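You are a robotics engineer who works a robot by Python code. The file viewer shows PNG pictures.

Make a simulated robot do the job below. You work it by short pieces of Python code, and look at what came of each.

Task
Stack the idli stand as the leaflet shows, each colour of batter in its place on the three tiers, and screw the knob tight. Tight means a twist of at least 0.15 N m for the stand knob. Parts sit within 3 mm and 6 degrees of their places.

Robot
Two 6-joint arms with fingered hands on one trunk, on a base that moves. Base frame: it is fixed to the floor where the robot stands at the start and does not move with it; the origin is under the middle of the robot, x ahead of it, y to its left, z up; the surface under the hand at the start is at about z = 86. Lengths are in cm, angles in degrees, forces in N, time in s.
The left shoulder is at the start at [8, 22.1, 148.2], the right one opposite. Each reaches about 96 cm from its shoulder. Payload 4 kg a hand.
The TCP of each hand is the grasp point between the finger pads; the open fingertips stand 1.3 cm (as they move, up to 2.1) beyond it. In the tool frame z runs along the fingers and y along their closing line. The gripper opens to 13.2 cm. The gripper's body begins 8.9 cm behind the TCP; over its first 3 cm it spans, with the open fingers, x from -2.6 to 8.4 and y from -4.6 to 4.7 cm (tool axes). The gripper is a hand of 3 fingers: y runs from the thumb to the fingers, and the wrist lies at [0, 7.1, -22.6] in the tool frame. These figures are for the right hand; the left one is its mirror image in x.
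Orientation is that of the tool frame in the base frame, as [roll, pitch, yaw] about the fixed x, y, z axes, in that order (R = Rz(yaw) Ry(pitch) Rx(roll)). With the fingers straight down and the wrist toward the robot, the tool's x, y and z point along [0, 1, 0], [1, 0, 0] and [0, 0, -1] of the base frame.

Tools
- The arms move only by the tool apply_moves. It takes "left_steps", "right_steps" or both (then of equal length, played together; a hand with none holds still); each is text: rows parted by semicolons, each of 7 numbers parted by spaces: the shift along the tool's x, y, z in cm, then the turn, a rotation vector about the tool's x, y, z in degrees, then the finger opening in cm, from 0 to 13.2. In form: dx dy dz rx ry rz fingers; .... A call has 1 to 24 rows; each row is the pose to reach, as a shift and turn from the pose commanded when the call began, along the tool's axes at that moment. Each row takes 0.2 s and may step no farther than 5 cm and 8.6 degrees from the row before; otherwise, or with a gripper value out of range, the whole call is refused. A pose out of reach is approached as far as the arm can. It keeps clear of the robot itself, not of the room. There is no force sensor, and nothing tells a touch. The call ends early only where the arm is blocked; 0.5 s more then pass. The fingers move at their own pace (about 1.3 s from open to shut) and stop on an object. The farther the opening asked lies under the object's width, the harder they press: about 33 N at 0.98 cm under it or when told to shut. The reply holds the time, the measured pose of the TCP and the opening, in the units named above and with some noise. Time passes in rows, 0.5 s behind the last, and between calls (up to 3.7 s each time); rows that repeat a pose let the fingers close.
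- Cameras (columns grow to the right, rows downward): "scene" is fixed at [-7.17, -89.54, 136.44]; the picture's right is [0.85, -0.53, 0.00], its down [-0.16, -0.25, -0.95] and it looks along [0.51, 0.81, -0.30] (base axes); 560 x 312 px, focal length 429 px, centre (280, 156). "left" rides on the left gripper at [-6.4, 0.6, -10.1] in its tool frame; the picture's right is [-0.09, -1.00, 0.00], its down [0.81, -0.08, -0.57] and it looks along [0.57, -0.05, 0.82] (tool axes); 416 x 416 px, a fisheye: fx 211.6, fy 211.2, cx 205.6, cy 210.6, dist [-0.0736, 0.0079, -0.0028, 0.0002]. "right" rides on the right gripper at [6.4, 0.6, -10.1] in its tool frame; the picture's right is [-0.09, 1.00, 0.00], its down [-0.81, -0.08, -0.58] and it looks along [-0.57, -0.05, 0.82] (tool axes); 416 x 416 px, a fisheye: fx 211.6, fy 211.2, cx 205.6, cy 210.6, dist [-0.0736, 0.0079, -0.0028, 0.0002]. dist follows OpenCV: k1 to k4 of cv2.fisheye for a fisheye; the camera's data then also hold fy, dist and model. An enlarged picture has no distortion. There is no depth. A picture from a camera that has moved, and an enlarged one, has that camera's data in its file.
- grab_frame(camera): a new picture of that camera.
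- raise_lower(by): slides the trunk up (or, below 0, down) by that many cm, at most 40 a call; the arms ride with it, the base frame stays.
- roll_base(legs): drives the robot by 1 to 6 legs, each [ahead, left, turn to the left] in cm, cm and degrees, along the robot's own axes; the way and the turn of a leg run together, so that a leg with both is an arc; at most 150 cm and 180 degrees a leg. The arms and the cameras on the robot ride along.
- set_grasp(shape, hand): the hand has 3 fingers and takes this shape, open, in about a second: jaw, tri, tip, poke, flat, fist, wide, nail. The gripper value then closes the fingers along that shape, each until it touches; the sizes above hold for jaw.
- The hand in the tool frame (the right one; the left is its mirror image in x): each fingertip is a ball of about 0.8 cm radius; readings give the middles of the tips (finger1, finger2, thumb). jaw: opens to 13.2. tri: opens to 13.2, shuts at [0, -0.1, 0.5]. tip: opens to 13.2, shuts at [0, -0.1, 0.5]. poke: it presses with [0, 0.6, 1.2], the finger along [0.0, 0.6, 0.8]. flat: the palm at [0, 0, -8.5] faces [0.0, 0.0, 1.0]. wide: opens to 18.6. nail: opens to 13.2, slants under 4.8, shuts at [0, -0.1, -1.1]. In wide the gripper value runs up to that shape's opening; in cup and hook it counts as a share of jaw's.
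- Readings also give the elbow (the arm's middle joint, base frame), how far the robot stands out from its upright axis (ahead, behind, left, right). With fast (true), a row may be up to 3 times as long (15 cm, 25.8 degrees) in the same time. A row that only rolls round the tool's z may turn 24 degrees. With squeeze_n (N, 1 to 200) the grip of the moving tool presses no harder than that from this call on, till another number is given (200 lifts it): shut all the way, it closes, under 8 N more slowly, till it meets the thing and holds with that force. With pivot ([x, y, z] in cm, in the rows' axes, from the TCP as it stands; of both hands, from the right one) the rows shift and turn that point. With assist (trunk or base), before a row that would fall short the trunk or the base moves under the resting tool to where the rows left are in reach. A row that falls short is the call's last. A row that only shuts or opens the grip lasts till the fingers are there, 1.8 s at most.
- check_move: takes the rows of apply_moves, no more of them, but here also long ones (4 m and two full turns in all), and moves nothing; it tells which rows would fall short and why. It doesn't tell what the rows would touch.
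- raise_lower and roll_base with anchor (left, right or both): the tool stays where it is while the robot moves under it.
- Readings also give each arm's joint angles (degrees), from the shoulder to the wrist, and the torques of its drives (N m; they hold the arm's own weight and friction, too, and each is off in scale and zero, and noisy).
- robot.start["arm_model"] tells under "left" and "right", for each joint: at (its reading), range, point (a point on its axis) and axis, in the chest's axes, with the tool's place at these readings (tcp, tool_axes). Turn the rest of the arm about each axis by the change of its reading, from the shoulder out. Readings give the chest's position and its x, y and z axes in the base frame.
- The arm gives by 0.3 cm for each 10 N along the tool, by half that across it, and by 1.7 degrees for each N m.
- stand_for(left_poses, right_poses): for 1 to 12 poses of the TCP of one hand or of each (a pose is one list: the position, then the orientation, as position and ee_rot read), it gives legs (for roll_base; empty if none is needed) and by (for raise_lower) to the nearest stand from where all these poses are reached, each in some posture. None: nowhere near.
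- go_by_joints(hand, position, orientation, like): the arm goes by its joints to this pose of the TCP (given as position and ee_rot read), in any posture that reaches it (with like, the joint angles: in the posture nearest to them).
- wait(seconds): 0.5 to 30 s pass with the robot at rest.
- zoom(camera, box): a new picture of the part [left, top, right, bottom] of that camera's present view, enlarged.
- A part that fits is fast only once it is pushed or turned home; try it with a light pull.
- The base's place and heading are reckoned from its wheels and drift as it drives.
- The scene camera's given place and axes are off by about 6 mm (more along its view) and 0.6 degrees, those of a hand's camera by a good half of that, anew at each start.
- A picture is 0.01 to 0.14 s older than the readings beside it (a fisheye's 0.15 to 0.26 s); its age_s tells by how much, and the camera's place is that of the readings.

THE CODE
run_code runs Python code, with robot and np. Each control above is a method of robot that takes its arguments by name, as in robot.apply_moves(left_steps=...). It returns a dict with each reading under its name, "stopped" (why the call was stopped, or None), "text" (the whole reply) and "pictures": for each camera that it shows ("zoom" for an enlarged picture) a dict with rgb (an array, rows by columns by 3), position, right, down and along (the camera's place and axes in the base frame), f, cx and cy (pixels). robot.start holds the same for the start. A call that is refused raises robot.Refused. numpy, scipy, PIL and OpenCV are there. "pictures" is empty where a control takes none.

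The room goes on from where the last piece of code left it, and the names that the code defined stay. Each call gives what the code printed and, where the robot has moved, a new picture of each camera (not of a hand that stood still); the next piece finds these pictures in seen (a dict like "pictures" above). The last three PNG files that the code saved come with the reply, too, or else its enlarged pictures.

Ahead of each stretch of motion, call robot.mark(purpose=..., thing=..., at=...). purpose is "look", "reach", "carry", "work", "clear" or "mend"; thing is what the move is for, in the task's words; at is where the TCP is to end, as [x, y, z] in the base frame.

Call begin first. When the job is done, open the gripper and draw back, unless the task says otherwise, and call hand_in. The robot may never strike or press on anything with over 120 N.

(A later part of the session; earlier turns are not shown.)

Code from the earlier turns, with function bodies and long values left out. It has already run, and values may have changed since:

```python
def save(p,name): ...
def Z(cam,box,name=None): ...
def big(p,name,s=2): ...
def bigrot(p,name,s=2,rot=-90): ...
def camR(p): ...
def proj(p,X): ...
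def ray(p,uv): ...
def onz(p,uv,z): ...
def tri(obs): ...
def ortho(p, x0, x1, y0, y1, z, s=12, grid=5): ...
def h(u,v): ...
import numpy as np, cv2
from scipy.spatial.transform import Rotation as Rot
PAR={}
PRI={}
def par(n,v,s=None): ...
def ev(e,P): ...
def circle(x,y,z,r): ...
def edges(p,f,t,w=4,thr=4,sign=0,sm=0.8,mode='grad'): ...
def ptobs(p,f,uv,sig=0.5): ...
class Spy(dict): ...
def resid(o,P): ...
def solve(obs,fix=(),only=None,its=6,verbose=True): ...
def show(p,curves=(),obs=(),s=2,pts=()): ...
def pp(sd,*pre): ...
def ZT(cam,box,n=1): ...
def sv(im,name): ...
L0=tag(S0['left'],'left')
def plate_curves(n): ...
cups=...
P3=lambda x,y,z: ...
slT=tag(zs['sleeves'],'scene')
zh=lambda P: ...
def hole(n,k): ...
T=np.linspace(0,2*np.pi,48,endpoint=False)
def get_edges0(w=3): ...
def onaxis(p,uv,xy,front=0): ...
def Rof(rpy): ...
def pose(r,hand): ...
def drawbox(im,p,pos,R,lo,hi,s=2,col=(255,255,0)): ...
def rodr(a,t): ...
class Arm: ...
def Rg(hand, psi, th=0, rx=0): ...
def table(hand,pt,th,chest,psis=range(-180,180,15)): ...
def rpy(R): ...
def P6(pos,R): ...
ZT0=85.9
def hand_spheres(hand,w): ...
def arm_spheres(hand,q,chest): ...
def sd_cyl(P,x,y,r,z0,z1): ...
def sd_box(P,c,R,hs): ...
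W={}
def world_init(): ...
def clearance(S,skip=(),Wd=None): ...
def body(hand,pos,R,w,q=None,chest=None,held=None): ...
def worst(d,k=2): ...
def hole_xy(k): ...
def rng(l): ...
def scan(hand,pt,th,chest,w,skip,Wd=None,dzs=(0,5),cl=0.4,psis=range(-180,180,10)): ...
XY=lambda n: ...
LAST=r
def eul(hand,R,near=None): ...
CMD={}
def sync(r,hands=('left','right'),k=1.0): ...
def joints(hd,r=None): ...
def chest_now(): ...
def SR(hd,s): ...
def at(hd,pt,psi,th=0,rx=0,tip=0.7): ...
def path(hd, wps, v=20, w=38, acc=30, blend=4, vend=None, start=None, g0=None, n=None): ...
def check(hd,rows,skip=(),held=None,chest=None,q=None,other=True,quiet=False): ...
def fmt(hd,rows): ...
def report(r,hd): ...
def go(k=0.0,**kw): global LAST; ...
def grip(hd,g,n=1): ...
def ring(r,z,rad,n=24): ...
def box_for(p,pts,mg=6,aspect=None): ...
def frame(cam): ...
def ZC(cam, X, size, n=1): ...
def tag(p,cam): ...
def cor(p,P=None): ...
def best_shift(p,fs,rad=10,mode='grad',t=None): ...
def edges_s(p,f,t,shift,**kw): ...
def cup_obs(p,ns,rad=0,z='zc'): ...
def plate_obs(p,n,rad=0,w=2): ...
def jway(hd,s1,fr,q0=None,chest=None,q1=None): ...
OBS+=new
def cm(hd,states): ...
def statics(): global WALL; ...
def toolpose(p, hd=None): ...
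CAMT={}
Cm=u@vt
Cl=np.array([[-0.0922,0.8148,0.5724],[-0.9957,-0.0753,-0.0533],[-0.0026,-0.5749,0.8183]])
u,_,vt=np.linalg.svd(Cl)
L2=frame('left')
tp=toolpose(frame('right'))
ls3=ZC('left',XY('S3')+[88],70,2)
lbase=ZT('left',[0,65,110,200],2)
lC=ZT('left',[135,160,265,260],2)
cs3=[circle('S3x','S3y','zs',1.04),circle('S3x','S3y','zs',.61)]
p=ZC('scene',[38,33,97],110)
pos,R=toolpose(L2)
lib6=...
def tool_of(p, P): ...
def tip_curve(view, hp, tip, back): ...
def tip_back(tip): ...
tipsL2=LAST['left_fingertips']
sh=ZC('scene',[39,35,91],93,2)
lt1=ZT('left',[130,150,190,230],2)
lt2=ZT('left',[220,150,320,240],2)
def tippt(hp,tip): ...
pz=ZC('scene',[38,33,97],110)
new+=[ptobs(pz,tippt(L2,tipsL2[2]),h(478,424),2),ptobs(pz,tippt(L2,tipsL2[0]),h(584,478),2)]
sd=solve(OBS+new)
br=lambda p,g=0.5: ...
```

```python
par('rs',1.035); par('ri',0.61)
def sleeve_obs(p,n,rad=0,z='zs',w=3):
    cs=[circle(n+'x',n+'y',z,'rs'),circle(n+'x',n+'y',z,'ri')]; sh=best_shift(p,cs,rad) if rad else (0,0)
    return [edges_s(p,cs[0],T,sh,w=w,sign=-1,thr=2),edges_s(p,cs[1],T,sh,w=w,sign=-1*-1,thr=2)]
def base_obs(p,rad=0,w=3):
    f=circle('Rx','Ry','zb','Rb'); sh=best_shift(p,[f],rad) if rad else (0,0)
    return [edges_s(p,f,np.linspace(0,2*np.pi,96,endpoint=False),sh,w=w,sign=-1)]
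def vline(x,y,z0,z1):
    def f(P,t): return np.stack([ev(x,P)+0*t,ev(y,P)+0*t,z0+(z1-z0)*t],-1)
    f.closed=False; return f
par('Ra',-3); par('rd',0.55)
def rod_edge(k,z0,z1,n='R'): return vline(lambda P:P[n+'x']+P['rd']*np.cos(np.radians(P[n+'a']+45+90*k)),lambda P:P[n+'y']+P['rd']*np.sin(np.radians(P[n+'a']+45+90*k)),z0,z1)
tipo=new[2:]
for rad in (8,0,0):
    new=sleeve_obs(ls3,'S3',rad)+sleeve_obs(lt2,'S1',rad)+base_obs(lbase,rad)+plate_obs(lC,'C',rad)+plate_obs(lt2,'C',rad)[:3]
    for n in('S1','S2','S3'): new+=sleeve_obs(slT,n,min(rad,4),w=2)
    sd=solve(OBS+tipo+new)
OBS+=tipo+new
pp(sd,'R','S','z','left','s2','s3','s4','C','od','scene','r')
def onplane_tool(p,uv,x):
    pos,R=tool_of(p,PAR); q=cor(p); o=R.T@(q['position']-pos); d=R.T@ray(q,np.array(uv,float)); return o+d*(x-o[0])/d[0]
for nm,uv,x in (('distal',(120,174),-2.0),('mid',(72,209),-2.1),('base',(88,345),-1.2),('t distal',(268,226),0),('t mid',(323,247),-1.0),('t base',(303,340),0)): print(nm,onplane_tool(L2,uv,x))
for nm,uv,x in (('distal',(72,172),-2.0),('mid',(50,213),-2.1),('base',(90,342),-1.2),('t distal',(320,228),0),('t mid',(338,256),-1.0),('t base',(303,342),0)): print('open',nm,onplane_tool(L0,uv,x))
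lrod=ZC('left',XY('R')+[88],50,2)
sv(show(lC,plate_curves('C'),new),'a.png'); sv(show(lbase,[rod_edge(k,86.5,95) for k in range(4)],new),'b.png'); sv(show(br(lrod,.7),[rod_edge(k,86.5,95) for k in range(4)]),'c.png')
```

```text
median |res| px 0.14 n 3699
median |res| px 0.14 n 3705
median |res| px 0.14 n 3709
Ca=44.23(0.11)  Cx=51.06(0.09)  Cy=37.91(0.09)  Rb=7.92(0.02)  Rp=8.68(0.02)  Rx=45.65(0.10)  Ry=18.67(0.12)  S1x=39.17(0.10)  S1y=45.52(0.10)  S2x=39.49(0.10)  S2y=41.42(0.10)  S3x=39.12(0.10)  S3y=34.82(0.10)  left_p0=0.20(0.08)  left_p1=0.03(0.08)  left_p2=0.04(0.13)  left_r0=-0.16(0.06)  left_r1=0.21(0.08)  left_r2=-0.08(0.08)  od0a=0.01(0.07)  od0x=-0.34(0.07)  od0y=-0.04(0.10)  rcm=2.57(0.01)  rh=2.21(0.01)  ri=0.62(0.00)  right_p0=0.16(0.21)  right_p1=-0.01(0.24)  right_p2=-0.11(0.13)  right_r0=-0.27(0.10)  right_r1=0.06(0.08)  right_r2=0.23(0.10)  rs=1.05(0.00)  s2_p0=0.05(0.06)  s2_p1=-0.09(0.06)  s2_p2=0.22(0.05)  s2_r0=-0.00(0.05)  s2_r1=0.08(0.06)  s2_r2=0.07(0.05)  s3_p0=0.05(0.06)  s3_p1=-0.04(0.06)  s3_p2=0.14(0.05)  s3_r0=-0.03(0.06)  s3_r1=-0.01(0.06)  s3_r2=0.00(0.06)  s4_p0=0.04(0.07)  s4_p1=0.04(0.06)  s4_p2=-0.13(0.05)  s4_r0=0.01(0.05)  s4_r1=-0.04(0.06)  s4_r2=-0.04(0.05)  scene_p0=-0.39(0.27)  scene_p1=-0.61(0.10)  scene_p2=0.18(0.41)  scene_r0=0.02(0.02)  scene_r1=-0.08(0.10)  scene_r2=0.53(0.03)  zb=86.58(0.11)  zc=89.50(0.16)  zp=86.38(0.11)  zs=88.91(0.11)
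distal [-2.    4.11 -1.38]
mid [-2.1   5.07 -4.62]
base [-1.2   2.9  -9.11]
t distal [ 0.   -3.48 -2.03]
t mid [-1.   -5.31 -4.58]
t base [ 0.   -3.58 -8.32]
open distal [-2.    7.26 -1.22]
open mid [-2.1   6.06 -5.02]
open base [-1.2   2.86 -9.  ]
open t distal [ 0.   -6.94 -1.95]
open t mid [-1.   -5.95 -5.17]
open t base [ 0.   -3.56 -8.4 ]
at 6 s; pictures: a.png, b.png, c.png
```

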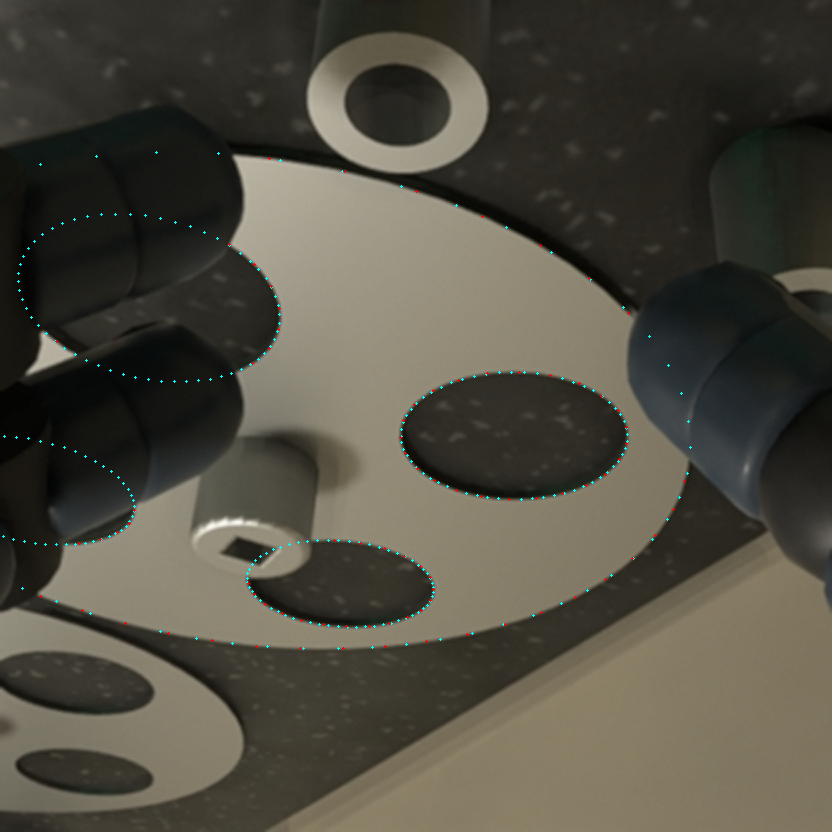

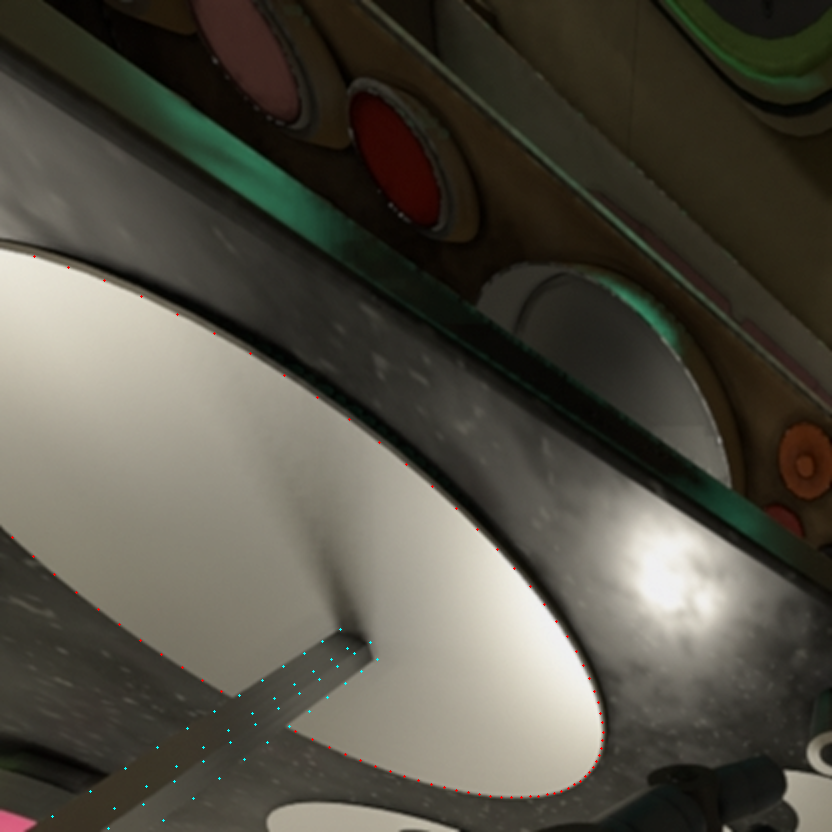

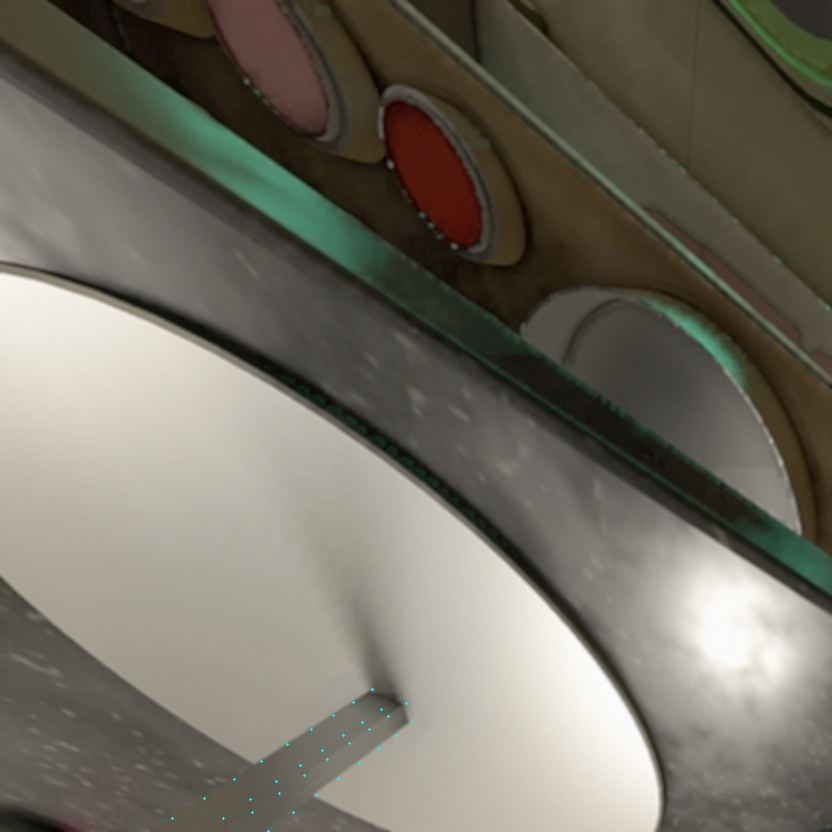

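```python
def rest(t=0.5,hands=('left',)):
    global LAST
    LAST=robot.wait(seconds=t)
    for hd in hands: report(LAST,hd)
    return LAST
rest(0.5,('left','right'))
L3=frame('left'); print(L3['shot'],toolpose(L3)[0],eul('left',toolpose(L3)[1]))
for s in ('s2','s3','s4'):
    for i in range(3): PRI[f'{s}_p{i}']=(0,0.25); PRI[f'{s}_r{i}']=(0,0.2)
ls3=ZC('left',XY('S3')+[88],70,2); lbase=ZT('left',[0,65,110,200],2); lC=ZT('left',[135,160,265,260],2); lt2=ZT('left',[220,150,320,240],2)
ra=ZT('right',[105,15,235,150]); rb=ZT('right',[15,50,115,180]); rc=ZT('right',[255,70,350,145]); sh=ZC('scene',[39,35,91],93,2)
OBS=[o for o in OBS if not any(o is t for t in tipo)]
for rad in (12,0,0):
    new=sleeve_obs(ls3,'S3',rad)+sleeve_obs(lt2,'S1',rad)+base_obs(lbase,rad)+plate_obs(lC,'C',rad)+plate_obs(lt2,'C',rad)[:3]
    new+=cup_obs(ra,['p3','c3','p4'],rad//2)+cup_obs(rb,['g2','g3','p2','c2','g1'],rad//2)+cup_obs(rc,['g4','c4'],rad//2)
    sd=solve(OBS+new)
OBS+=new
pp(sd,'R','S','z','left','s2','s3','s4','s5','s6','C','od','scene','r')
sv(show(br(sh),[tip_curve(sh,L3,t,tip_back(t)) for t in LAST['left_fingertips']]),'c.png')
sv(show(br(lt2),[tip_curve(lt2,L3,t,tip_back(t)) for t in LAST['left_fingertips'][2:]],new),'b.png')
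```

```text
t 6.9 left at [ 38.56  35.    92.71 -64.7   19.9    0.  ] off [ 0.01 -0.07 -0.25  0.3  -0.1   0.  ] grip 3.72 tips [[-1.22, 2.74, 0.49], [1.24, 2.7, 0.52], [0.04, -2.86, 0.47]] q [8.4, -23.4, 0.0, 111.2, -43.9, -84.8, -62.7] tq [-0.1, 1.54, 0.37, 8.41, -0.47, 0.04, 0.05] chest [4.31, -0.0, 155.09] stopped None
t 6.9 right at [ 71.42 -13.62 105.61  -0.1   -0.     0.1 ] off [-0.26  0.04  0.11  0.    0.    0.  ] grip 13.2 tips [[1.17, 7.4, 0.47], [-1.14, 7.41, 0.57], [0.05, -7.49, 0.42]] q [-7.4, 61.6, 0.0, 13.7, 5.2, -115.0, 7.9] tq [1.2, 28.35, -0.69, 7.59, 0.24, -0.47, -0.04] chest [4.31, -0.0, 155.09] stopped None
s6 [38.49 35.   92.84] [-64.72  19.92  -0.07]
median |res| px 0.14 n 4513
median |res| px 0.14 n 4520
median |res| px 0.14 n 4523
Ca=44.26(0.12)  Cx=51.27(0.15)  Cy=37.86(0.11)  Rb=7.94(0.03)  Rp=8.70(0.03)  Rx=45.85(0.16)  Ry=18.55(0.13)  S1x=39.35(0.16)  S1y=45.50(0.12)  S2x=39.67(0.16)  S2y=41.39(0.12)  S3x=39.30(0.16)  S3y=34.77(0.12)  left_p0=0.12(0.11)  left_p1=-0.19(0.14)  left_p2=0.12(0.20)  left_r0=-0.18(0.06)  left_r1=0.21(0.09)  left_r2=-0.16(0.09)  od0a=-0.01(0.07)  od0x=-0.20(0.09)  od0y=-0.03(0.12)  rcm=2.57(0.01)  rh=2.22(0.01)  ri=0.62(0.00)  right_p0=0.18(0.22)  right_p1=0.11(0.25)  right_p2=0.01(0.18)  right_r0=-0.24(0.10)  right_r1=0.09(0.09)  right_r2=0.16(0.11)  rs=1.05(0.00)  s2_p0=-0.07(0.11)  s2_p1=-0.16(0.10)  s2_p2=0.36(0.07)  s2_r0=-0.04(0.08)  s2_r1=0.21(0.08)  s2_r2=0.21(0.07)  s3_p0=0.28(0.07)  s3_p1=-0.08(0.07)  s3_p2=0.28(0.06)  s3_r0=-0.06(0.11)  s3_r1=-0.07(0.06)  s3_r2=0.01(0.06)  s4_p0=0.00(0.07)  s4_p1=0.17(0.06)  s4_p2=-0.03(0.06)  s4_r0=0.07(0.06)  s4_r1=-0.05(0.06)  s4_r2=0.01(0.06)  s6_p0=0.00(0.07)  s6_p1=-0.03(0.06)  s6_p2=0.01(0.06)  s6_r0=-0.00(0.06)  s6_r1=-0.02(0.06)  s6_r2=-0.03(0.05)  scene_p0=-0.04(0.32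)  scene_p1=-0.44(0.16)  scene_p2=-0.02(0.49)  scene_r0=0.02(0.02)  scene_r1=-0.12(0.11)  scene_r2=0.52(0.04)  zb=86.36(0.18)  zc=89.33(0.21)  zp=86.15(0.18)  zs=88.68(0.18)
at 7 s; pictures: scene, c.png, b.png
```

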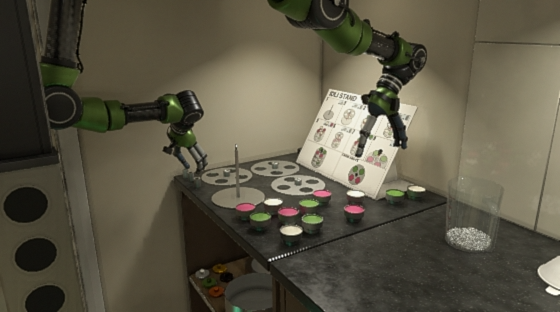

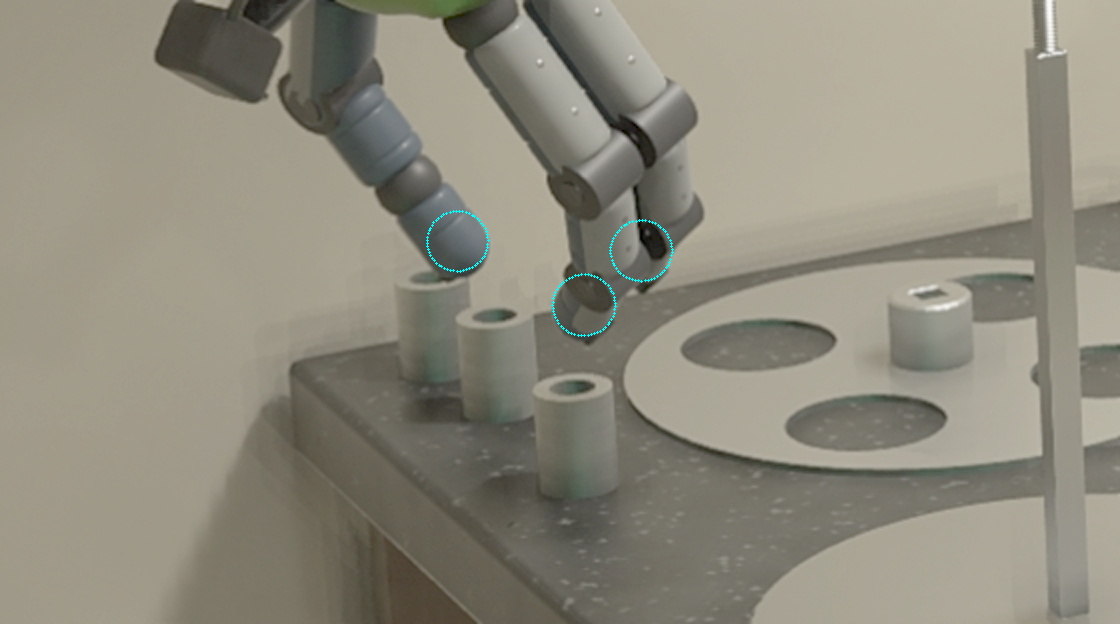

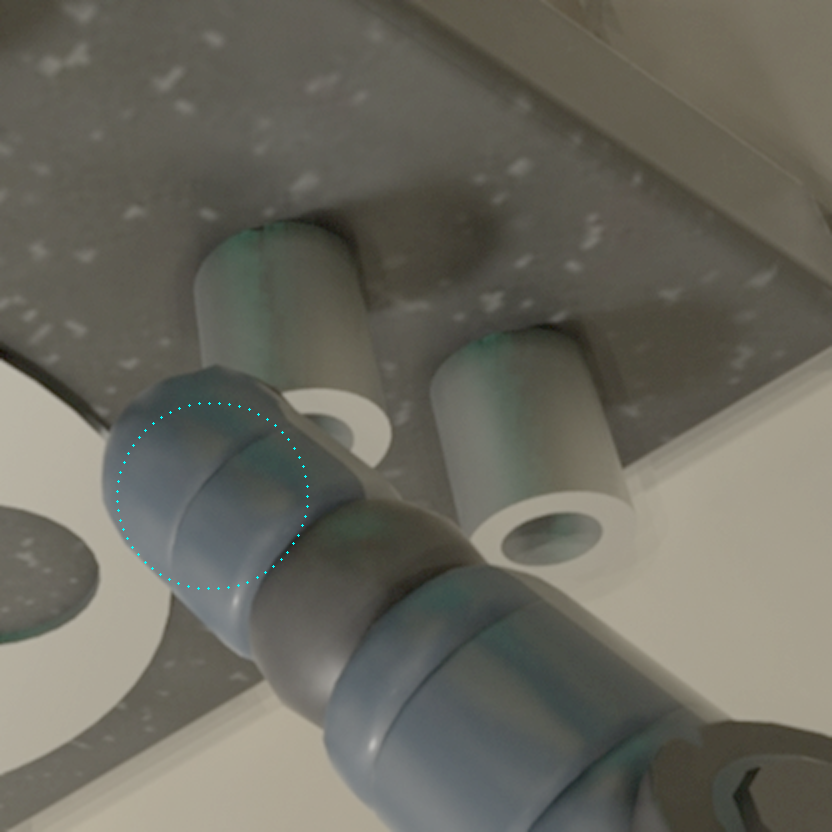

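```python
par('rtip',0.8,0.05); par('rthumb',0.9,0.05)
def tip_curve(view,hp,tip,back=None):
    tip=np.array(tip,float); rn='rthumb' if tip[1]<0 else 'rtip'
    back=np.array([0,np.sign(tip[1])*np.interp(abs(tip[1]),[1,2.8,7.4],[1.0,0.7 if tip[1]>0 else .35,-0.1]),-1.])
    def f(P,t):
        pos,R=tool_of(hp,P); C=pos+R@tip; o=cor(view,P)['position']; d=C-o; L=np.linalg.norm(d); d=d/L
        a=-R@back; a=a-d*(a@d); a/=np.linalg.norm(a); b=np.cross(d,a); r=P[rn]
        return C-d*r*r/L+r*np.sqrt(1-r*r/L/L)*(np.cos(t)[:,None]*a+np.sin(t)[:,None]*b)
    return f
lt1=ZT('left',[130,150,190,230],2); lt3=ZT('left',[225,175,275,225],2)
tp=LAST['left_fingertips']
TT=np.radians(np.arange(-80,81,8.))
for w in (14,8,5):
    to=[edges(lt1,tip_curve(lt1,L3,tp[0]),TT,w=w,thr=1.5,sm=1.2),edges(lt1,tip_curve(lt1,L3,tp[1]),TT,w=w,thr=1.5,sm=1.2),edges(lt3,tip_curve(lt3,L3,tp[2]),TT,w=w+8,thr=1.5,sm=1.2)]
    for o in to: o['sig']=2.5
    to.append(edges(sh,tip_curve(sh,L3,tp[2]),TT,w=4,thr=1.5)); to[-1]['sig']=1.5
    sd=solve(OBS+to)
pp(sd,'R','S','z','left','s6','C','od','scene','r')
def sb(p,cs=(),ob=(),g=0.5,s=2,pts=()):
    q=br(p,g); return show(q,cs,[dict(o,p=q) for o in ob if o and o.get('p') is p],s,pts)
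sv(sb(lt1,[tip_curve(lt1,L3,t) for t in tp[:2]],to),'a.png'); sv(sb(lt3,[tip_curve(lt3,L3,tp[2])],to),'b.png'); sv(sb(sh,[tip_curve(sh,L3,t) for t in tp],to),'c.png')
```

```text
median |res| px 0.14 n 4598
median |res| px 0.14 n 4603
median |res| px 0.14 n 4600
Ca=44.23(0.11)  Cx=51.32(0.07)  Cy=37.94(0.07)  Rb=7.94(0.02)  Rp=8.70(0.02)  Rx=45.90(0.07)  Ry=18.62(0.07)  S1x=39.41(0.07)  S1y=45.59(0.08)  S2x=39.73(0.07)  S2y=41.47(0.07)  S3x=39.36(0.07)  S3y=34.85(0.06)  left_p0=0.13(0.02)  left_p1=-0.04(0.02)  left_p2=0.14(0.05)  left_r0=-0.18(0.06)  left_r1=0.18(0.09)  left_r2=-0.14(0.08)  od0a=-0.01(0.07)  od0x=-0.14(0.08)  od0y=-0.06(0.10)  rcm=2.57(0.01)  rh=2.22(0.01)  ri=0.62(0.00)  right_p0=0.13(0.20)  right_p1=0.11(0.24)  right_p2=-0.07(0.11)  right_r0=-0.24(0.10)  right_r1=0.08(0.08)  right_r2=0.17(0.10)  rs=1.05(0.00)  rthumb=0.93(0.01)  rtip=0.84(0.01)  s6_p0=0.03(0.06)  s6_p1=-0.06(0.05)  s6_p2=0.02(0.06)  s6_r0=0.01(0.05)  s6_r1=-0.02(0.06)  s6_r2=-0.04(0.05)  scene_p0=-0.09(0.25)  scene_p1=-0.52(0.07)  scene_p2=0.10(0.32)  scene_r0=0.02(0.02)  scene_r1=-0.11(0.10)  scene_r2=0.53(0.03)  zb=86.43(0.06)  zc=89.43(0.14)  zp=86.22(0.06)  zs=88.75(0.06)
at 7 s; pictures: a.png, b.png, c.png
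```

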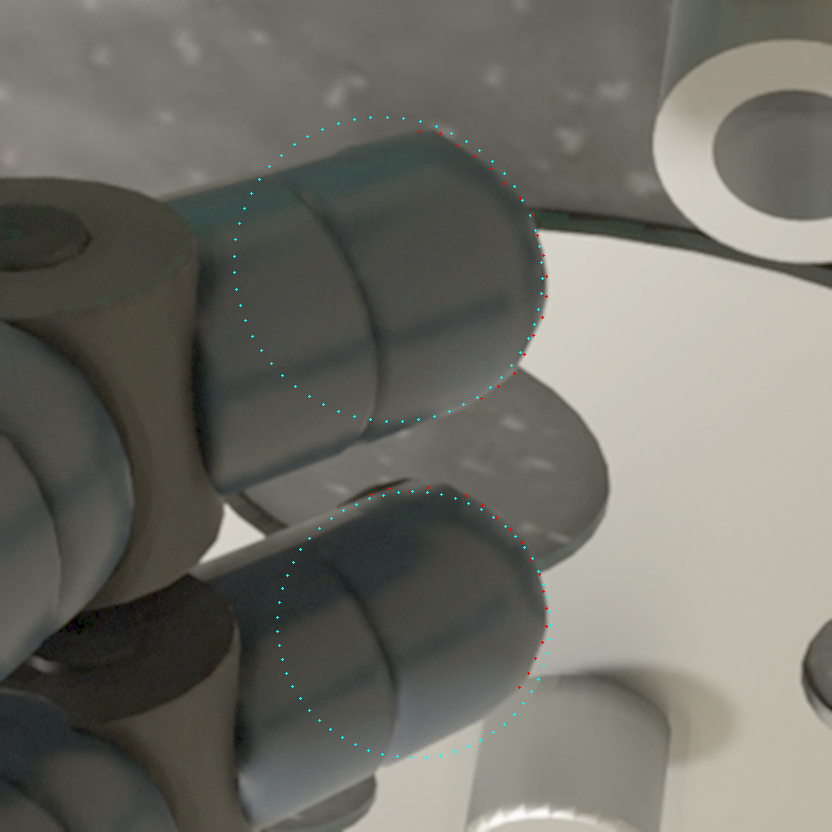

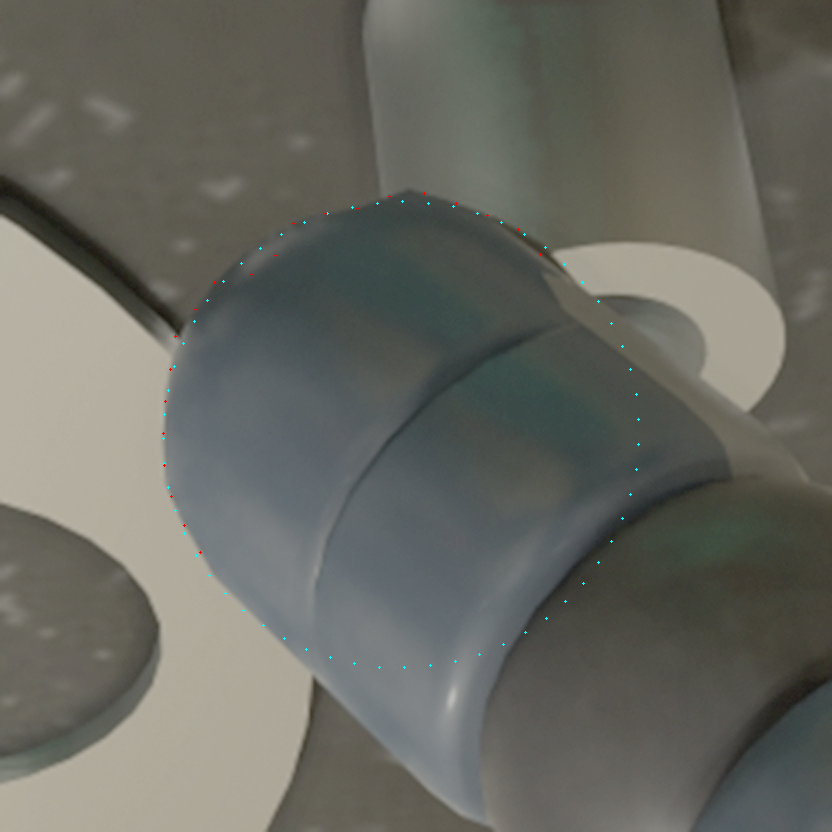

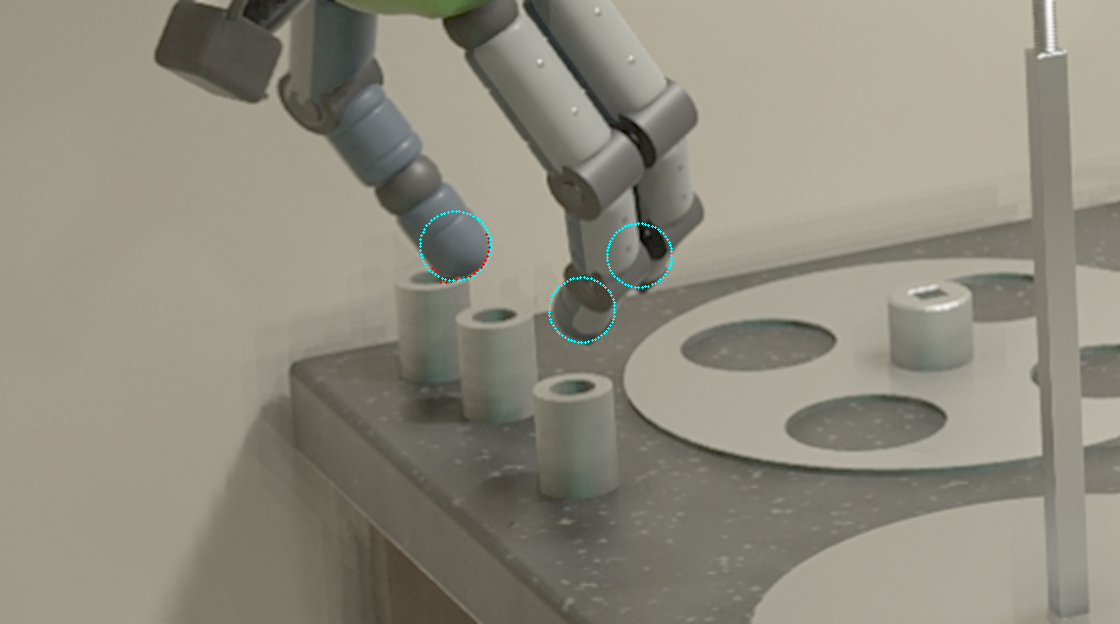

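```python
OBS+=to
lib7=r'''
def hand_spheres(hand,w):
    m=1 if hand=='right' else -1; S=[]; f=(w-3.72)/9.48
    L=lambda a,b:np.array(a)+f*(np.array(b)-np.array(a))
    bow=0.35*4*f*(1-f) if 0<f<1 else 0
    F=[L((2.72,.5),(7.4,.5)),L((4.1,-1.3),(7.26,-1.4))+[bow*.5,0],L((5.07,-4.6),(6.06,-5))+[bow,0],np.array((2.9,-9.))]
    Th=[L((-2.84,.45),(-7.55,.4)),L((-3.6,-2),(-6.94,-1.95))-[bow*.5,0],L((-5.3,-4.6),(-5.95,-5.17))-[bow,0],np.array((-3.57,-8.4))]
    for x,ch,rr in ((1.2,F,(0.85,1.0,1.1,1.0)),(-1.2,F,(0.85,1.0,1.1,1.0)),(0,Th,(0.93,0.95,1.15,1.05))):
        for i in range(3):
            for t in (0,1/3,2/3): S.append([x,*(ch[i]+(ch[i+1]-ch[i])*t),rr[i] if t==0 else min(rr[i],rr[i+1])])
    for x in (-1.4,0,1.4):
        for y in (-3.3,-1.65,0,1.65,3.3):
            for z in (-10.2,-12.5): S.append([x,y,z,1.35])
    for c in ([6.9,0.6,-10.9,1.8],[5,0.6,-11.8,1.1],[3.6,0.6,-12,1.0],[-2.9,2,-11,0.9],[-2.9,2,-12.8,0.9],[0,1.3,-15.6,3.2],[0,3.2,-17.9,3.6],[0,5,-20,3.9]): S.append([m*c[0],*c[1:]])
    return np.array(S)
def pinch(r,th,hd='left'):
    a=np.sqrt((r+0.83)**2-(1.2*np.cos(np.radians(th)))**2); b=r+0.92
    return np.array([0.02,(b-a-(0.14 if hd=='left' else 0.09))/2,0.49])
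def atp(hd,pt,psi,th,off,rx=0):
    return np.r_[np.array(pt,float)-Rg(hd,psi,th,rx)@off,psi,th,rx]
def true_state(p):
    pos,R=tool_of(p,PAR); return np.r_[pos,eul(p['cam'],R,CMD[p['cam']][3])]
def take(hd,p=None):
    p=p or frame(hd); s=true_state(p); print(hd,'true',s.round(2),'true-cmd',(s-CMD[hd]).round(2)); CMD[hd]=s; return p
def hold(rows,n=2): return np.r_[rows,np.repeat(rows[-1:],n,0)]
def ok(hd,rows):
    t=robot.check_move(**{hd+'_steps':fmt(hd,rows[:24])})['text']
    if not t.startswith('every'): print(t); raise RuntimeError('not in reach')
def mark(purpose,thing,s): robot.mark(purpose=purpose,thing=thing,at=[round(float(v),1) for v in s[:3]])
def refresh(names):
    for n in names:
        if n in cups: W[n]=[(PAR[n+'x'],PAR[n+'y'],2.65,ZT0,ZT0+3.35)]
        elif n in 'ABC': W[n]=[(PAR[n+'x'],PAR[n+'y'],8.72,ZT0,ZT0+.2),(PAR[n+'x'],PAR[n+'y'],1.2,ZT0,ZT0+2.1)]
        elif n[0]=='S': W[n]=[(PAR[n+'x'],PAR[n+'y'],1.05,ZT0,ZT0+2.8)]
    W['rod']=[(PAR['Rx'],PAR['Ry'],.5,ZT0,101.1),(PAR['Rx'],PAR['Ry'],.3,ZT0,103.1)]; W['base']=[(PAR['Rx'],PAR['Ry'],8,ZT0,86.43)]
'''
exec(lib7); ZT0=86.0
refresh([n for n in W if n in cups or n in('A','B','C','S1','S2','S3')]); statics()
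take('left',L3)
tgt=atp('left',XY('S3')+[87.7],-65,20,pinch(1.05,20))
rows=path('left',[(tgt+[0,0,2,0,0,0],3.2,1.5),(tgt,3.0)],v=8,acc=15); print(tgt)
check('left',rows,skip=('S3',)); ok('left',rows)
mark('reach','first spacer sleeve',tgt)
r=go(left=np.r_[hold(rows,1),[np.r_[tgt,0]]],squeeze_n=10); rest()
L4=frame('left'); print(true_state(L4)-CMD['left'])
g1=ZC('left',XY('S3')+[88],80,2); sv(sb(g1,[circle('S3x','S3y','zs','rs'),circle('S3x','S3y','zs','ri')],g=.7),'a.png')
g2=ZC('scene',XY('S3')+[89],60,2); sv(sb(g2,[circle('S3x','S3y','zs','rs')],g=.6),'b.png')
```

```text
wall [[36.39 48.55 86.02]
 [59.69 47.98 86.02]] [87.44 47.79 86.02] knob [85.17 41.75 89.42] leaf [79.54 36.94 86.32] [79.05 -5.16 86.32]
left true [ 38.46  35.01  92.77 -64.7   19.91  -0.11] true-cmd [-0.1  -0.06 -0.18  0.3  -0.09 -0.11]
[ 39.12  34.92  88.15 -65.    20.     0.  ]
left 6 rows; ik err 0.01; joint margin 30.3 (0.0, 'j6') dq/row 3 q [  8. -21. 102. -45. -80. -58.] [('table', (0.42, 5.0)), ('C', (2.14, 5.0)), ('S2', (2.48, 3.0)), ('base', (5.32, 5.0)), ('S1', (6.29, 5.0))]
t 10.1 left at [ 39.27  34.99  88.28 -65.1   19.8    0.  ] off [ 0.15  0.07  0.13 -0.1  -0.2   0.  ] grip 1.16 tips [[-1.25, 1.55, 0.56], [1.21, 1.33, 0.58], [0.0, -1.44, 0.31]] q [8.2, -21.0, 0.0, 102.0, -44.6, -79.7, -58.1] tq [-0.15, 1.63, 0.5, 8.13, -0.51, -0.04, 0.07] chest [4.31, -0.0, 155.09] stopped None
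t 10.6 left at [ 39.23  34.98  88.31 -65.1   19.8    0.  ] off [ 0.11  0.06  0.16 -0.1  -0.2   0.  ] grip 1.16 tips [[-1.25, 1.55, 0.56], [1.21, 1.33, 0.58], [0.0, -1.44, 0.31]] q [8.2, -21.1, 0.0, 102.1, -44.6, -79.7, -58.1] tq [-0.12, 1.9, 0.49, 7.95, -0.49, 0.01, 0.09] chest [4.3, -0.0, 155.09] stopped None
[ 0.16  0.03  0.2  -0.12 -0.09 -0.14]
at 11 s; pictures: scene, left, a.png, b.png
```

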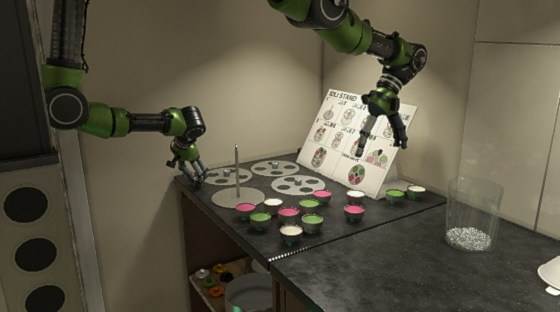

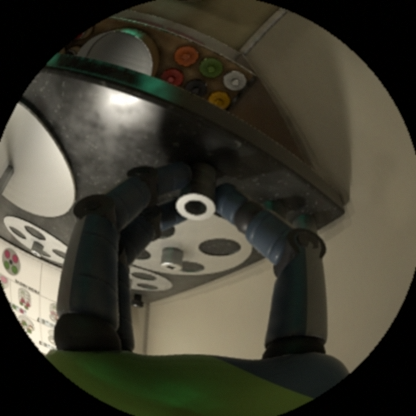

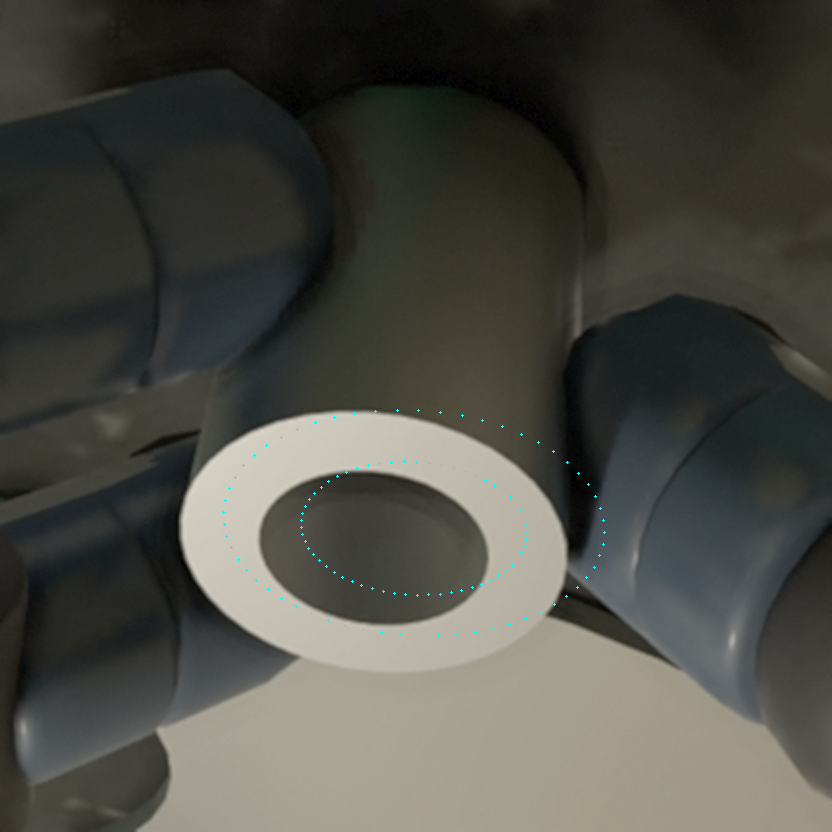

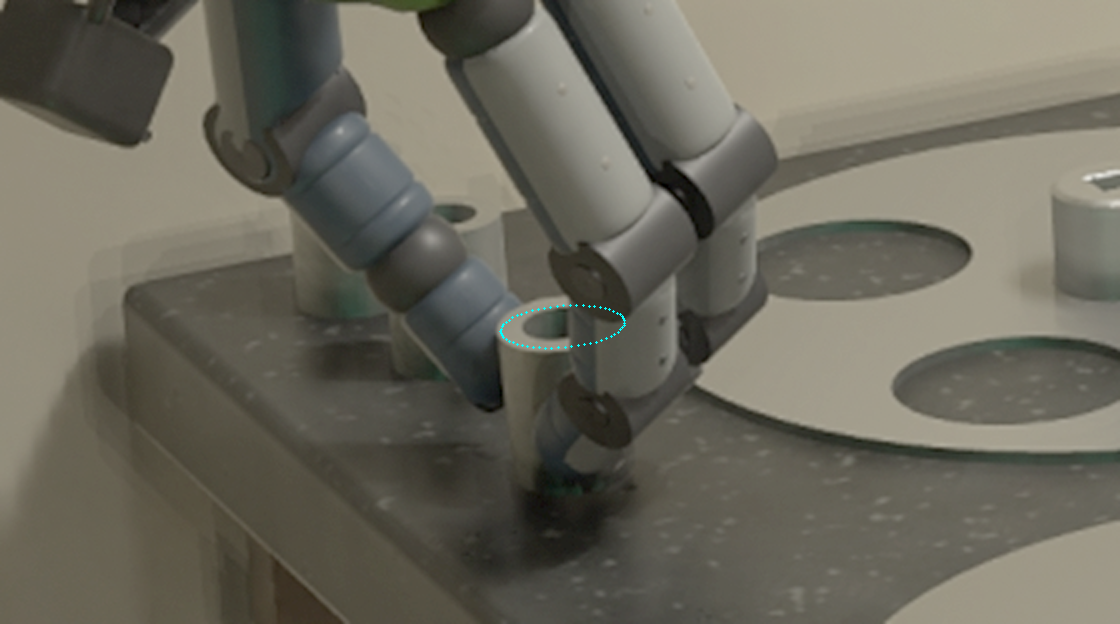

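```python
lib8=r'''
def newobj(n,pos,R,sig=None):
    OBJ0[n]=np.array(R)
    for k,v in zip('xyz',pos): par(n+k,v)
    for k in 'uvw': par(n+k,0,None if k!='w' else 30)
OBJ0={}
def opose(n,hp=None):
    # pose of a rigid part: in the base frame, or (hp given) in the tool frame of that hand picture
    def g(P):
        o=np.array([P[n+'x'],P[n+'y'],P[n+'z']]); R=OBJ0[n]@cv2.Rodrigues(np.radians([P[n+'u'],P[n+'v'],0.]))[0]@rodr(np.array([0,0,1.]),np.radians(P[n+'w']))
        if hp is None: return o,R
        pos,Rt=tool_of(hp,P); return pos+Rt@o,Rt@R
    return g
def ocirc(g,z,r,c=(0,0)):
    def f(P,t):
        o,R=g(P); rr=ev(r,P); cx,cy=ev(c,P); return o+np.stack([cx+rr*np.cos(t),cy+rr*np.sin(t),ev(z,P)+0*t],-1)@R.T
    return f
def osil(g,view,r,z0,z1,side):
    def f(P,t):
        o,R=g(P); c=R.T@(cor(view,P)['position']-o); rr=ev(r,P); a=np.arctan2(c[1],c[0])+side*np.arccos(rr/np.hypot(c[0],c[1]))
        return o+np.stack([rr*np.cos(a)+0*t,rr*np.sin(a)+0*t,z0+(z1-z0)*t],-1)@R.T
    f.closed=False; return f
def facing(g,view,half=80,n=24,back=False):
    o,R=g(PAR); c=R.T@(cor(view)['position']-o); return np.arctan2(c[1],c[0])+(np.pi if back else 0)+np.radians(np.linspace(-half,half,n))
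def tilt(R): return np.degrees(np.arcsin(R[:2,2]))
def inhand(n,hp,pos,R):
    p,Rt=tool_of(hp,PAR); newobj(n,Rt.T@(np.array(pos)-p),Rt.T@R); return opose(n,hp)
TL=np.linspace(0.05,0.95,12)
'''
exec(lib8)
par('Hs',2.76,0.05)
def sl_obs(g,p,w=4,rad=0,bottom=True,sil=True):
    cs=[ocirc(g,0,'rs'),ocirc(g,0,'ri')]; sh=best_shift(p,cs,rad) if rad else (0,0)
    o=[edges_s(p,cs[0],T,sh,w=w,sign=-1,thr=2),edges_s(p,cs[1],T,sh,w=w,sign=1,thr=2)]
    if bottom: o.append(edges(p,ocirc(g,lambda P:-P['Hs'],'rs'),facing(g,p,70),w=w,thr=0.7,sm=1.3))
    if sil: o+=[edges(p,osil(g,p,'rs',-.1,-2.7,s),TL,w=w,thr=0.7,sm=1.2) for s in(1,-1)]
    return o
gS=inhand('hs',L4,XY('S3')+[88.8],np.eye(3))
for rad,w in ((30,14),(0,8),(0,4)):
    o=sl_obs(gS,g1,w,rad,False,False); sd=solve(o,only=['hs'])
    print(gS(PAR)[0],tilt(gS(PAR)[1]))
for w in (8,4):
    o=sl_obs(gS,g1,w); sd=solve(o,only=['hs']); print(gS(PAR)[0],tilt(gS(PAR)[1]))
pp(sd,'hs')
cv=lambda p:[ocirc(gS,0,'rs'),ocirc(gS,-2.76,'rs')]+[osil(gS,p,'rs',0,-2.76,s) for s in(1,-1)]
sv(sb(g1,cv(g1),o,g=.6),'a.png'); sv(sb(g2,cv(g2),g=.6),'b.png')
```

```text
median |res| px 0.16 n 93
[39.35 34.6  88.98] [-3.66 -5.62]
median |res| px 0.07 n 96
[39.32 34.59 89.01] [-4.15 -5.12]
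median |res| px 0.08 n 96
[39.37 34.62 88.97] [-4.21 -5.18]
median |res| px 2.02 n 131
[39.51 34.68 88.86] [-3.54 -4.77]
median |res| px 6.15 n 131
[39.6  34.72 88.79] [-3.15 -4.66]
hsu=4.66(0.08)  hsv=-3.15(0.11)  hsw=-60.07(0.41)  hsx=0.32(0.01)  hsy=0.34(0.00)  hsz=-0.34(0.02)
at 11 s; pictures: a.png, b.png
```

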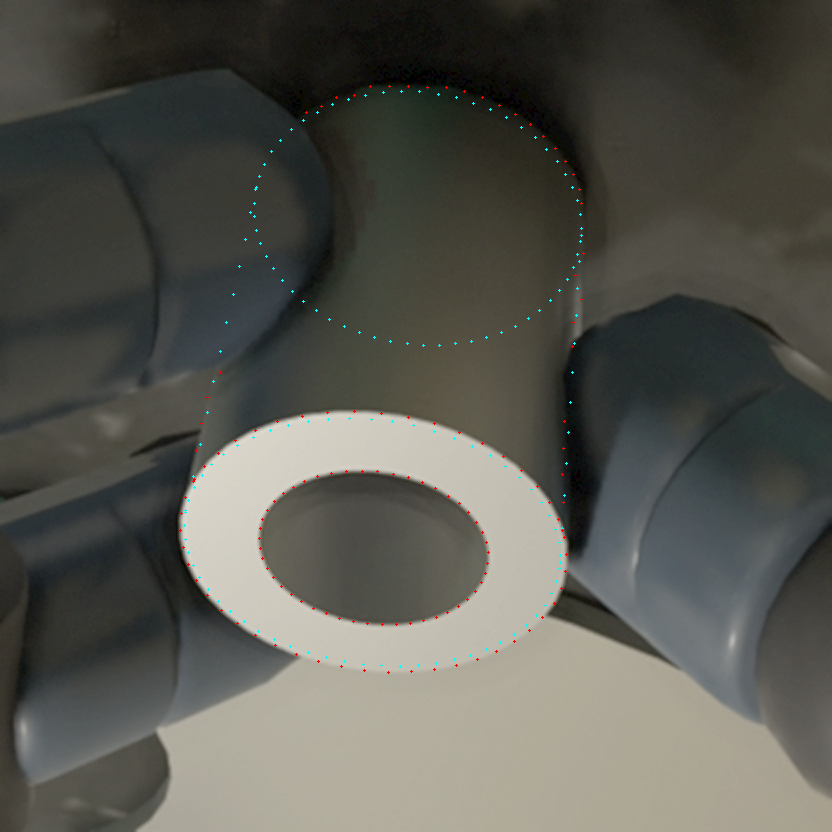

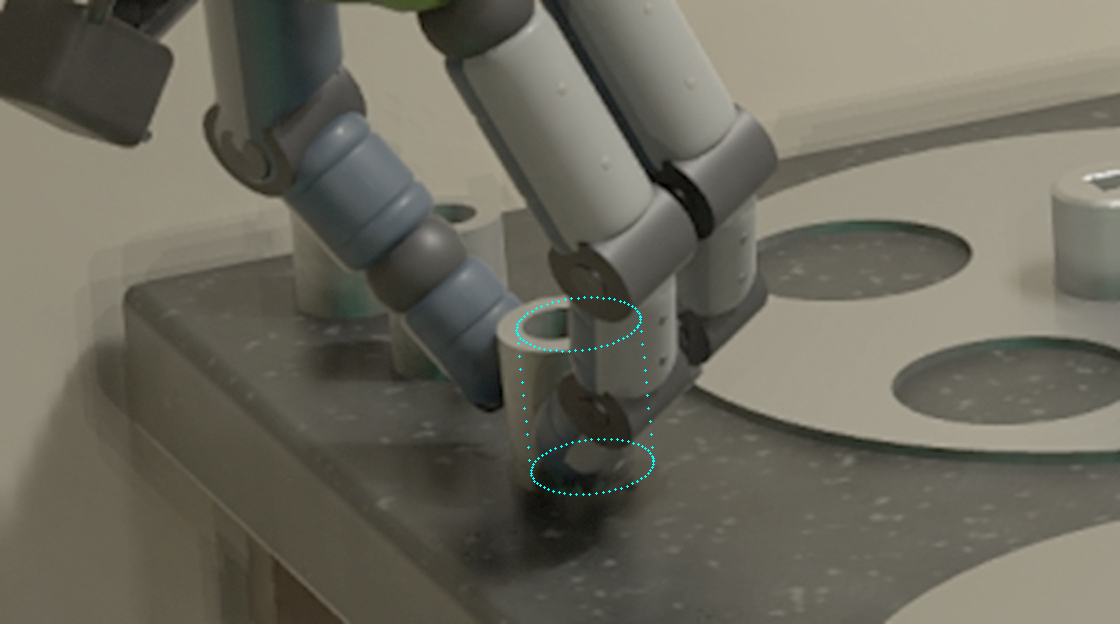

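```python
gS=inhand('hs',L4,[39.35,34.6,88.98],Rot.from_rotvec(np.radians([5.3,-4,0])).as_matrix())
for w in (8,5,3):
    o=sl_obs(gS,g1,w)
    a=facing(gS,g2,0,1)[0]
    o+=[edges(g2,ocirc(gS,0,'rs'),a-np.radians(np.linspace(10,160,16)),w=w,sign=-1,thr=1),edges(g2,osil(gS,g2,'rs',-.9,-2.6,-1),TL,w=w,thr=0.7)]
    sd=solve(o,only=['hs',L4['shot']+'_','Hs'],fix=['hsw']); print(gS(PAR)[0],tilt(gS(PAR)[1]))
pp(sd,'hs','s','Hs'); oo,RR=opose('hs')(PAR); print('axis in tool',RR[:,2],np.degrees(np.arcsin(RR[:2,2])))
sv(sb(g1,cv(g1),o,g=.6),'a.png'); sv(sb(g2,cv(g2),o,g=.6),'b.png')
```

```text
median |res| px 0.44 n 158
[39.27 34.77 88.85] [-4.69 -6.05]
median |res| px 0.45 n 160
[39.27 34.82 88.84] [-5.11 -5.73]
median |res| px 0.38 n 155
[39.27 34.82 88.84] [-5.12 -5.68]
Hs=2.94(0.01)  hsu=0.38(0.11)  hsv=-1.18(0.14)  hsx=0.30(0.01)  hsy=0.35(0.00)  hsz=-0.38(0.01)  s8_p0=0.24(0.05)  s8_p1=-0.08(0.02)  s8_p2=-0.18(0.06)  s8_r0=0.04(0.07)  s8_r1=0.05(0.07)  s8_r2=0.00(0.07)
axis in tool [ 0.22  0.05 -0.97] [12.79  3.1 ]
at 11 s; pictures: a.png, b.png
```

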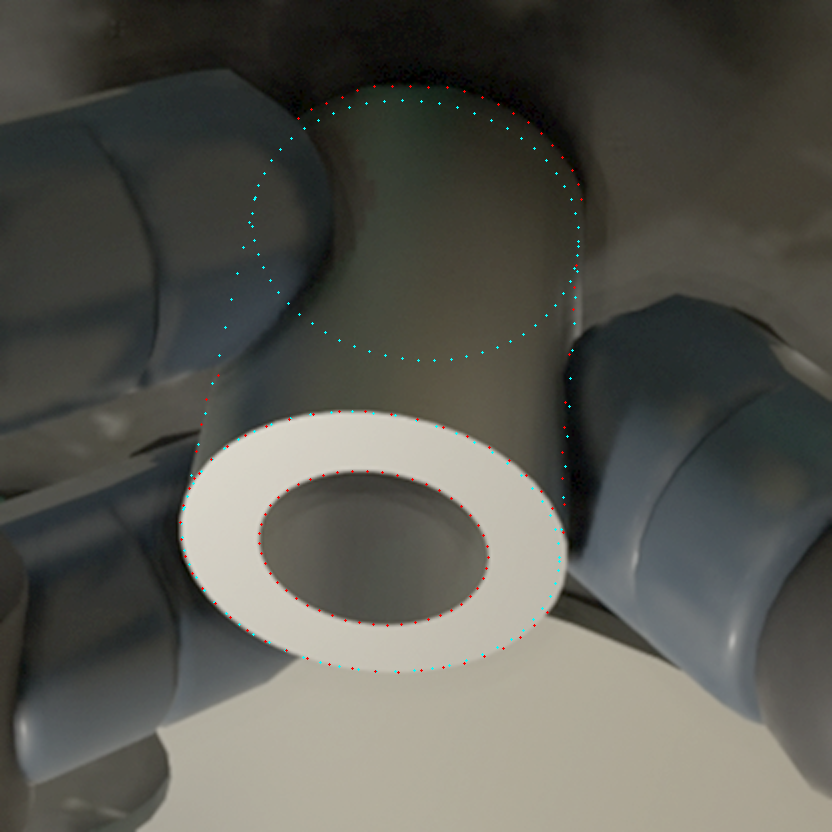

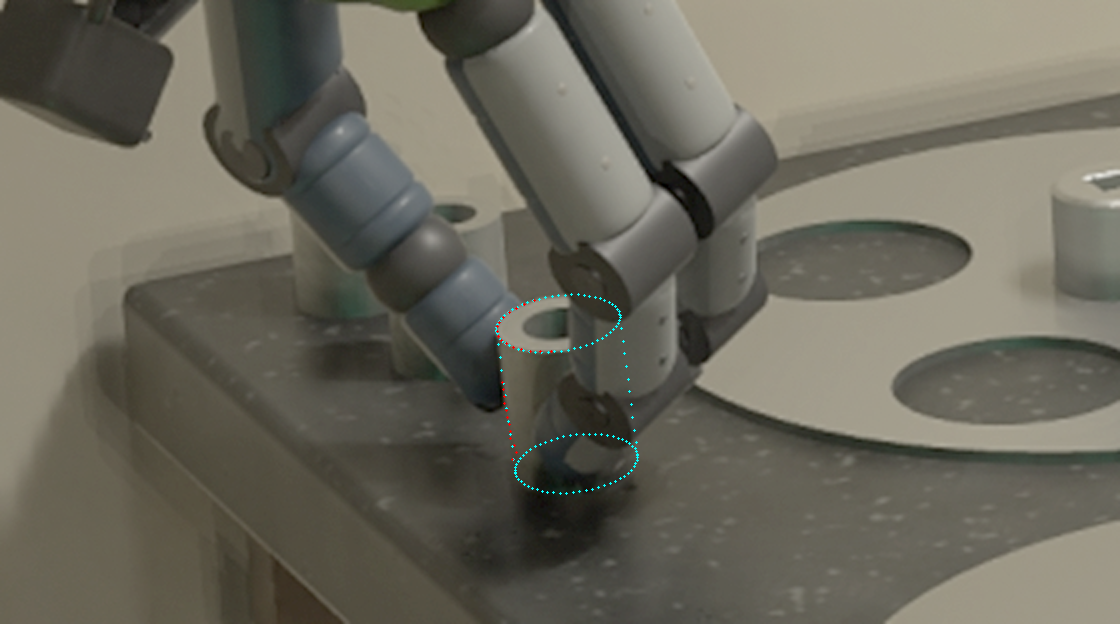

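```python
lC2=ZT('left',[135,195,265,300],2); lb2=ZT('left',[0,95,85,245],2)
s=L4['shot']
for i in range(3): PAR[f'{s}_p{i}']=0; PAR[f'{s}_r{i}']=0; PRI[f'{s}_p{i}']=(0,0.2); PRI[f'{s}_r{i}']=(0,0.2)
for rad in (14,0,0):
    st4=plate_obs(lC2,'C',rad,3)+plate_obs(lC2,'B',rad,3)+base_obs(lb2,rad)
    sd=solve(st4,only=[s+'_']); pp(sd,'s')
print(true_state(L4),CMD['left'])
sv(sb(lC2,plate_curves('C')+plate_curves('B'),st4,g=.7),'a.png'); sv(sb(lb2,[circle('Rx','Ry','zb','Rb')],st4,g=.7),'b.png')
sd=solve(st4+[x for x in o if x],only=['hs',s+'_','Hs','rs','ri'],fix=['hsw','right']); pp(sd,'hs','s','Hs','r'); print(gS(PAR)[0],tilt(gS(PAR)[1]))
```

```text
median |res| px 0.11 n 197
s8_p0=0.10(0.02)  s8_p1=-0.13(0.01)  s8_p2=-0.07(0.02)  s8_r0=0.02(0.03)  s8_r1=-0.02(0.04)  s8_r2=0.06(0.03)
median |res| px 0.11 n 199
s8_p0=0.10(0.02)  s8_p1=-0.14(0.01)  s8_p2=-0.07(0.02)  s8_r0=0.02(0.02)  s8_r1=-0.02(0.04)  s8_r2=0.07(0.03)
median |res| px 0.12 n 199
s8_p0=0.10(0.02)  s8_p1=-0.14(0.01)  s8_p2=-0.07(0.02)  s8_r0=0.02(0.02)  s8_r1=-0.02(0.04)  s8_r2=0.07(0.03)
[ 39.12  34.96  88.28 -65.19  19.89  -0.1 ] [ 39.12  34.92  88.15 -65.    20.     0.  ]
median |res| px 0.18 n 354
Hs=2.87(0.01)  hsu=0.49(0.12)  hsv=-1.39(0.14)  hsx=0.10(0.02)  hsy=0.36(0.00)  hsz=-0.66(0.02)  ri=0.61(0.00)  rs=1.02(0.00)  s8_p0=0.10(0.02)  s8_p1=-0.14(0.01)  s8_p2=-0.07(0.02)  s8_r0=0.01(0.02)  s8_r1=-0.02(0.04)  s8_r2=0.07(0.03)
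[39.15 34.59 88.93] [-5.36 -5.81]
at 11 s; pictures: a.png, b.png
```

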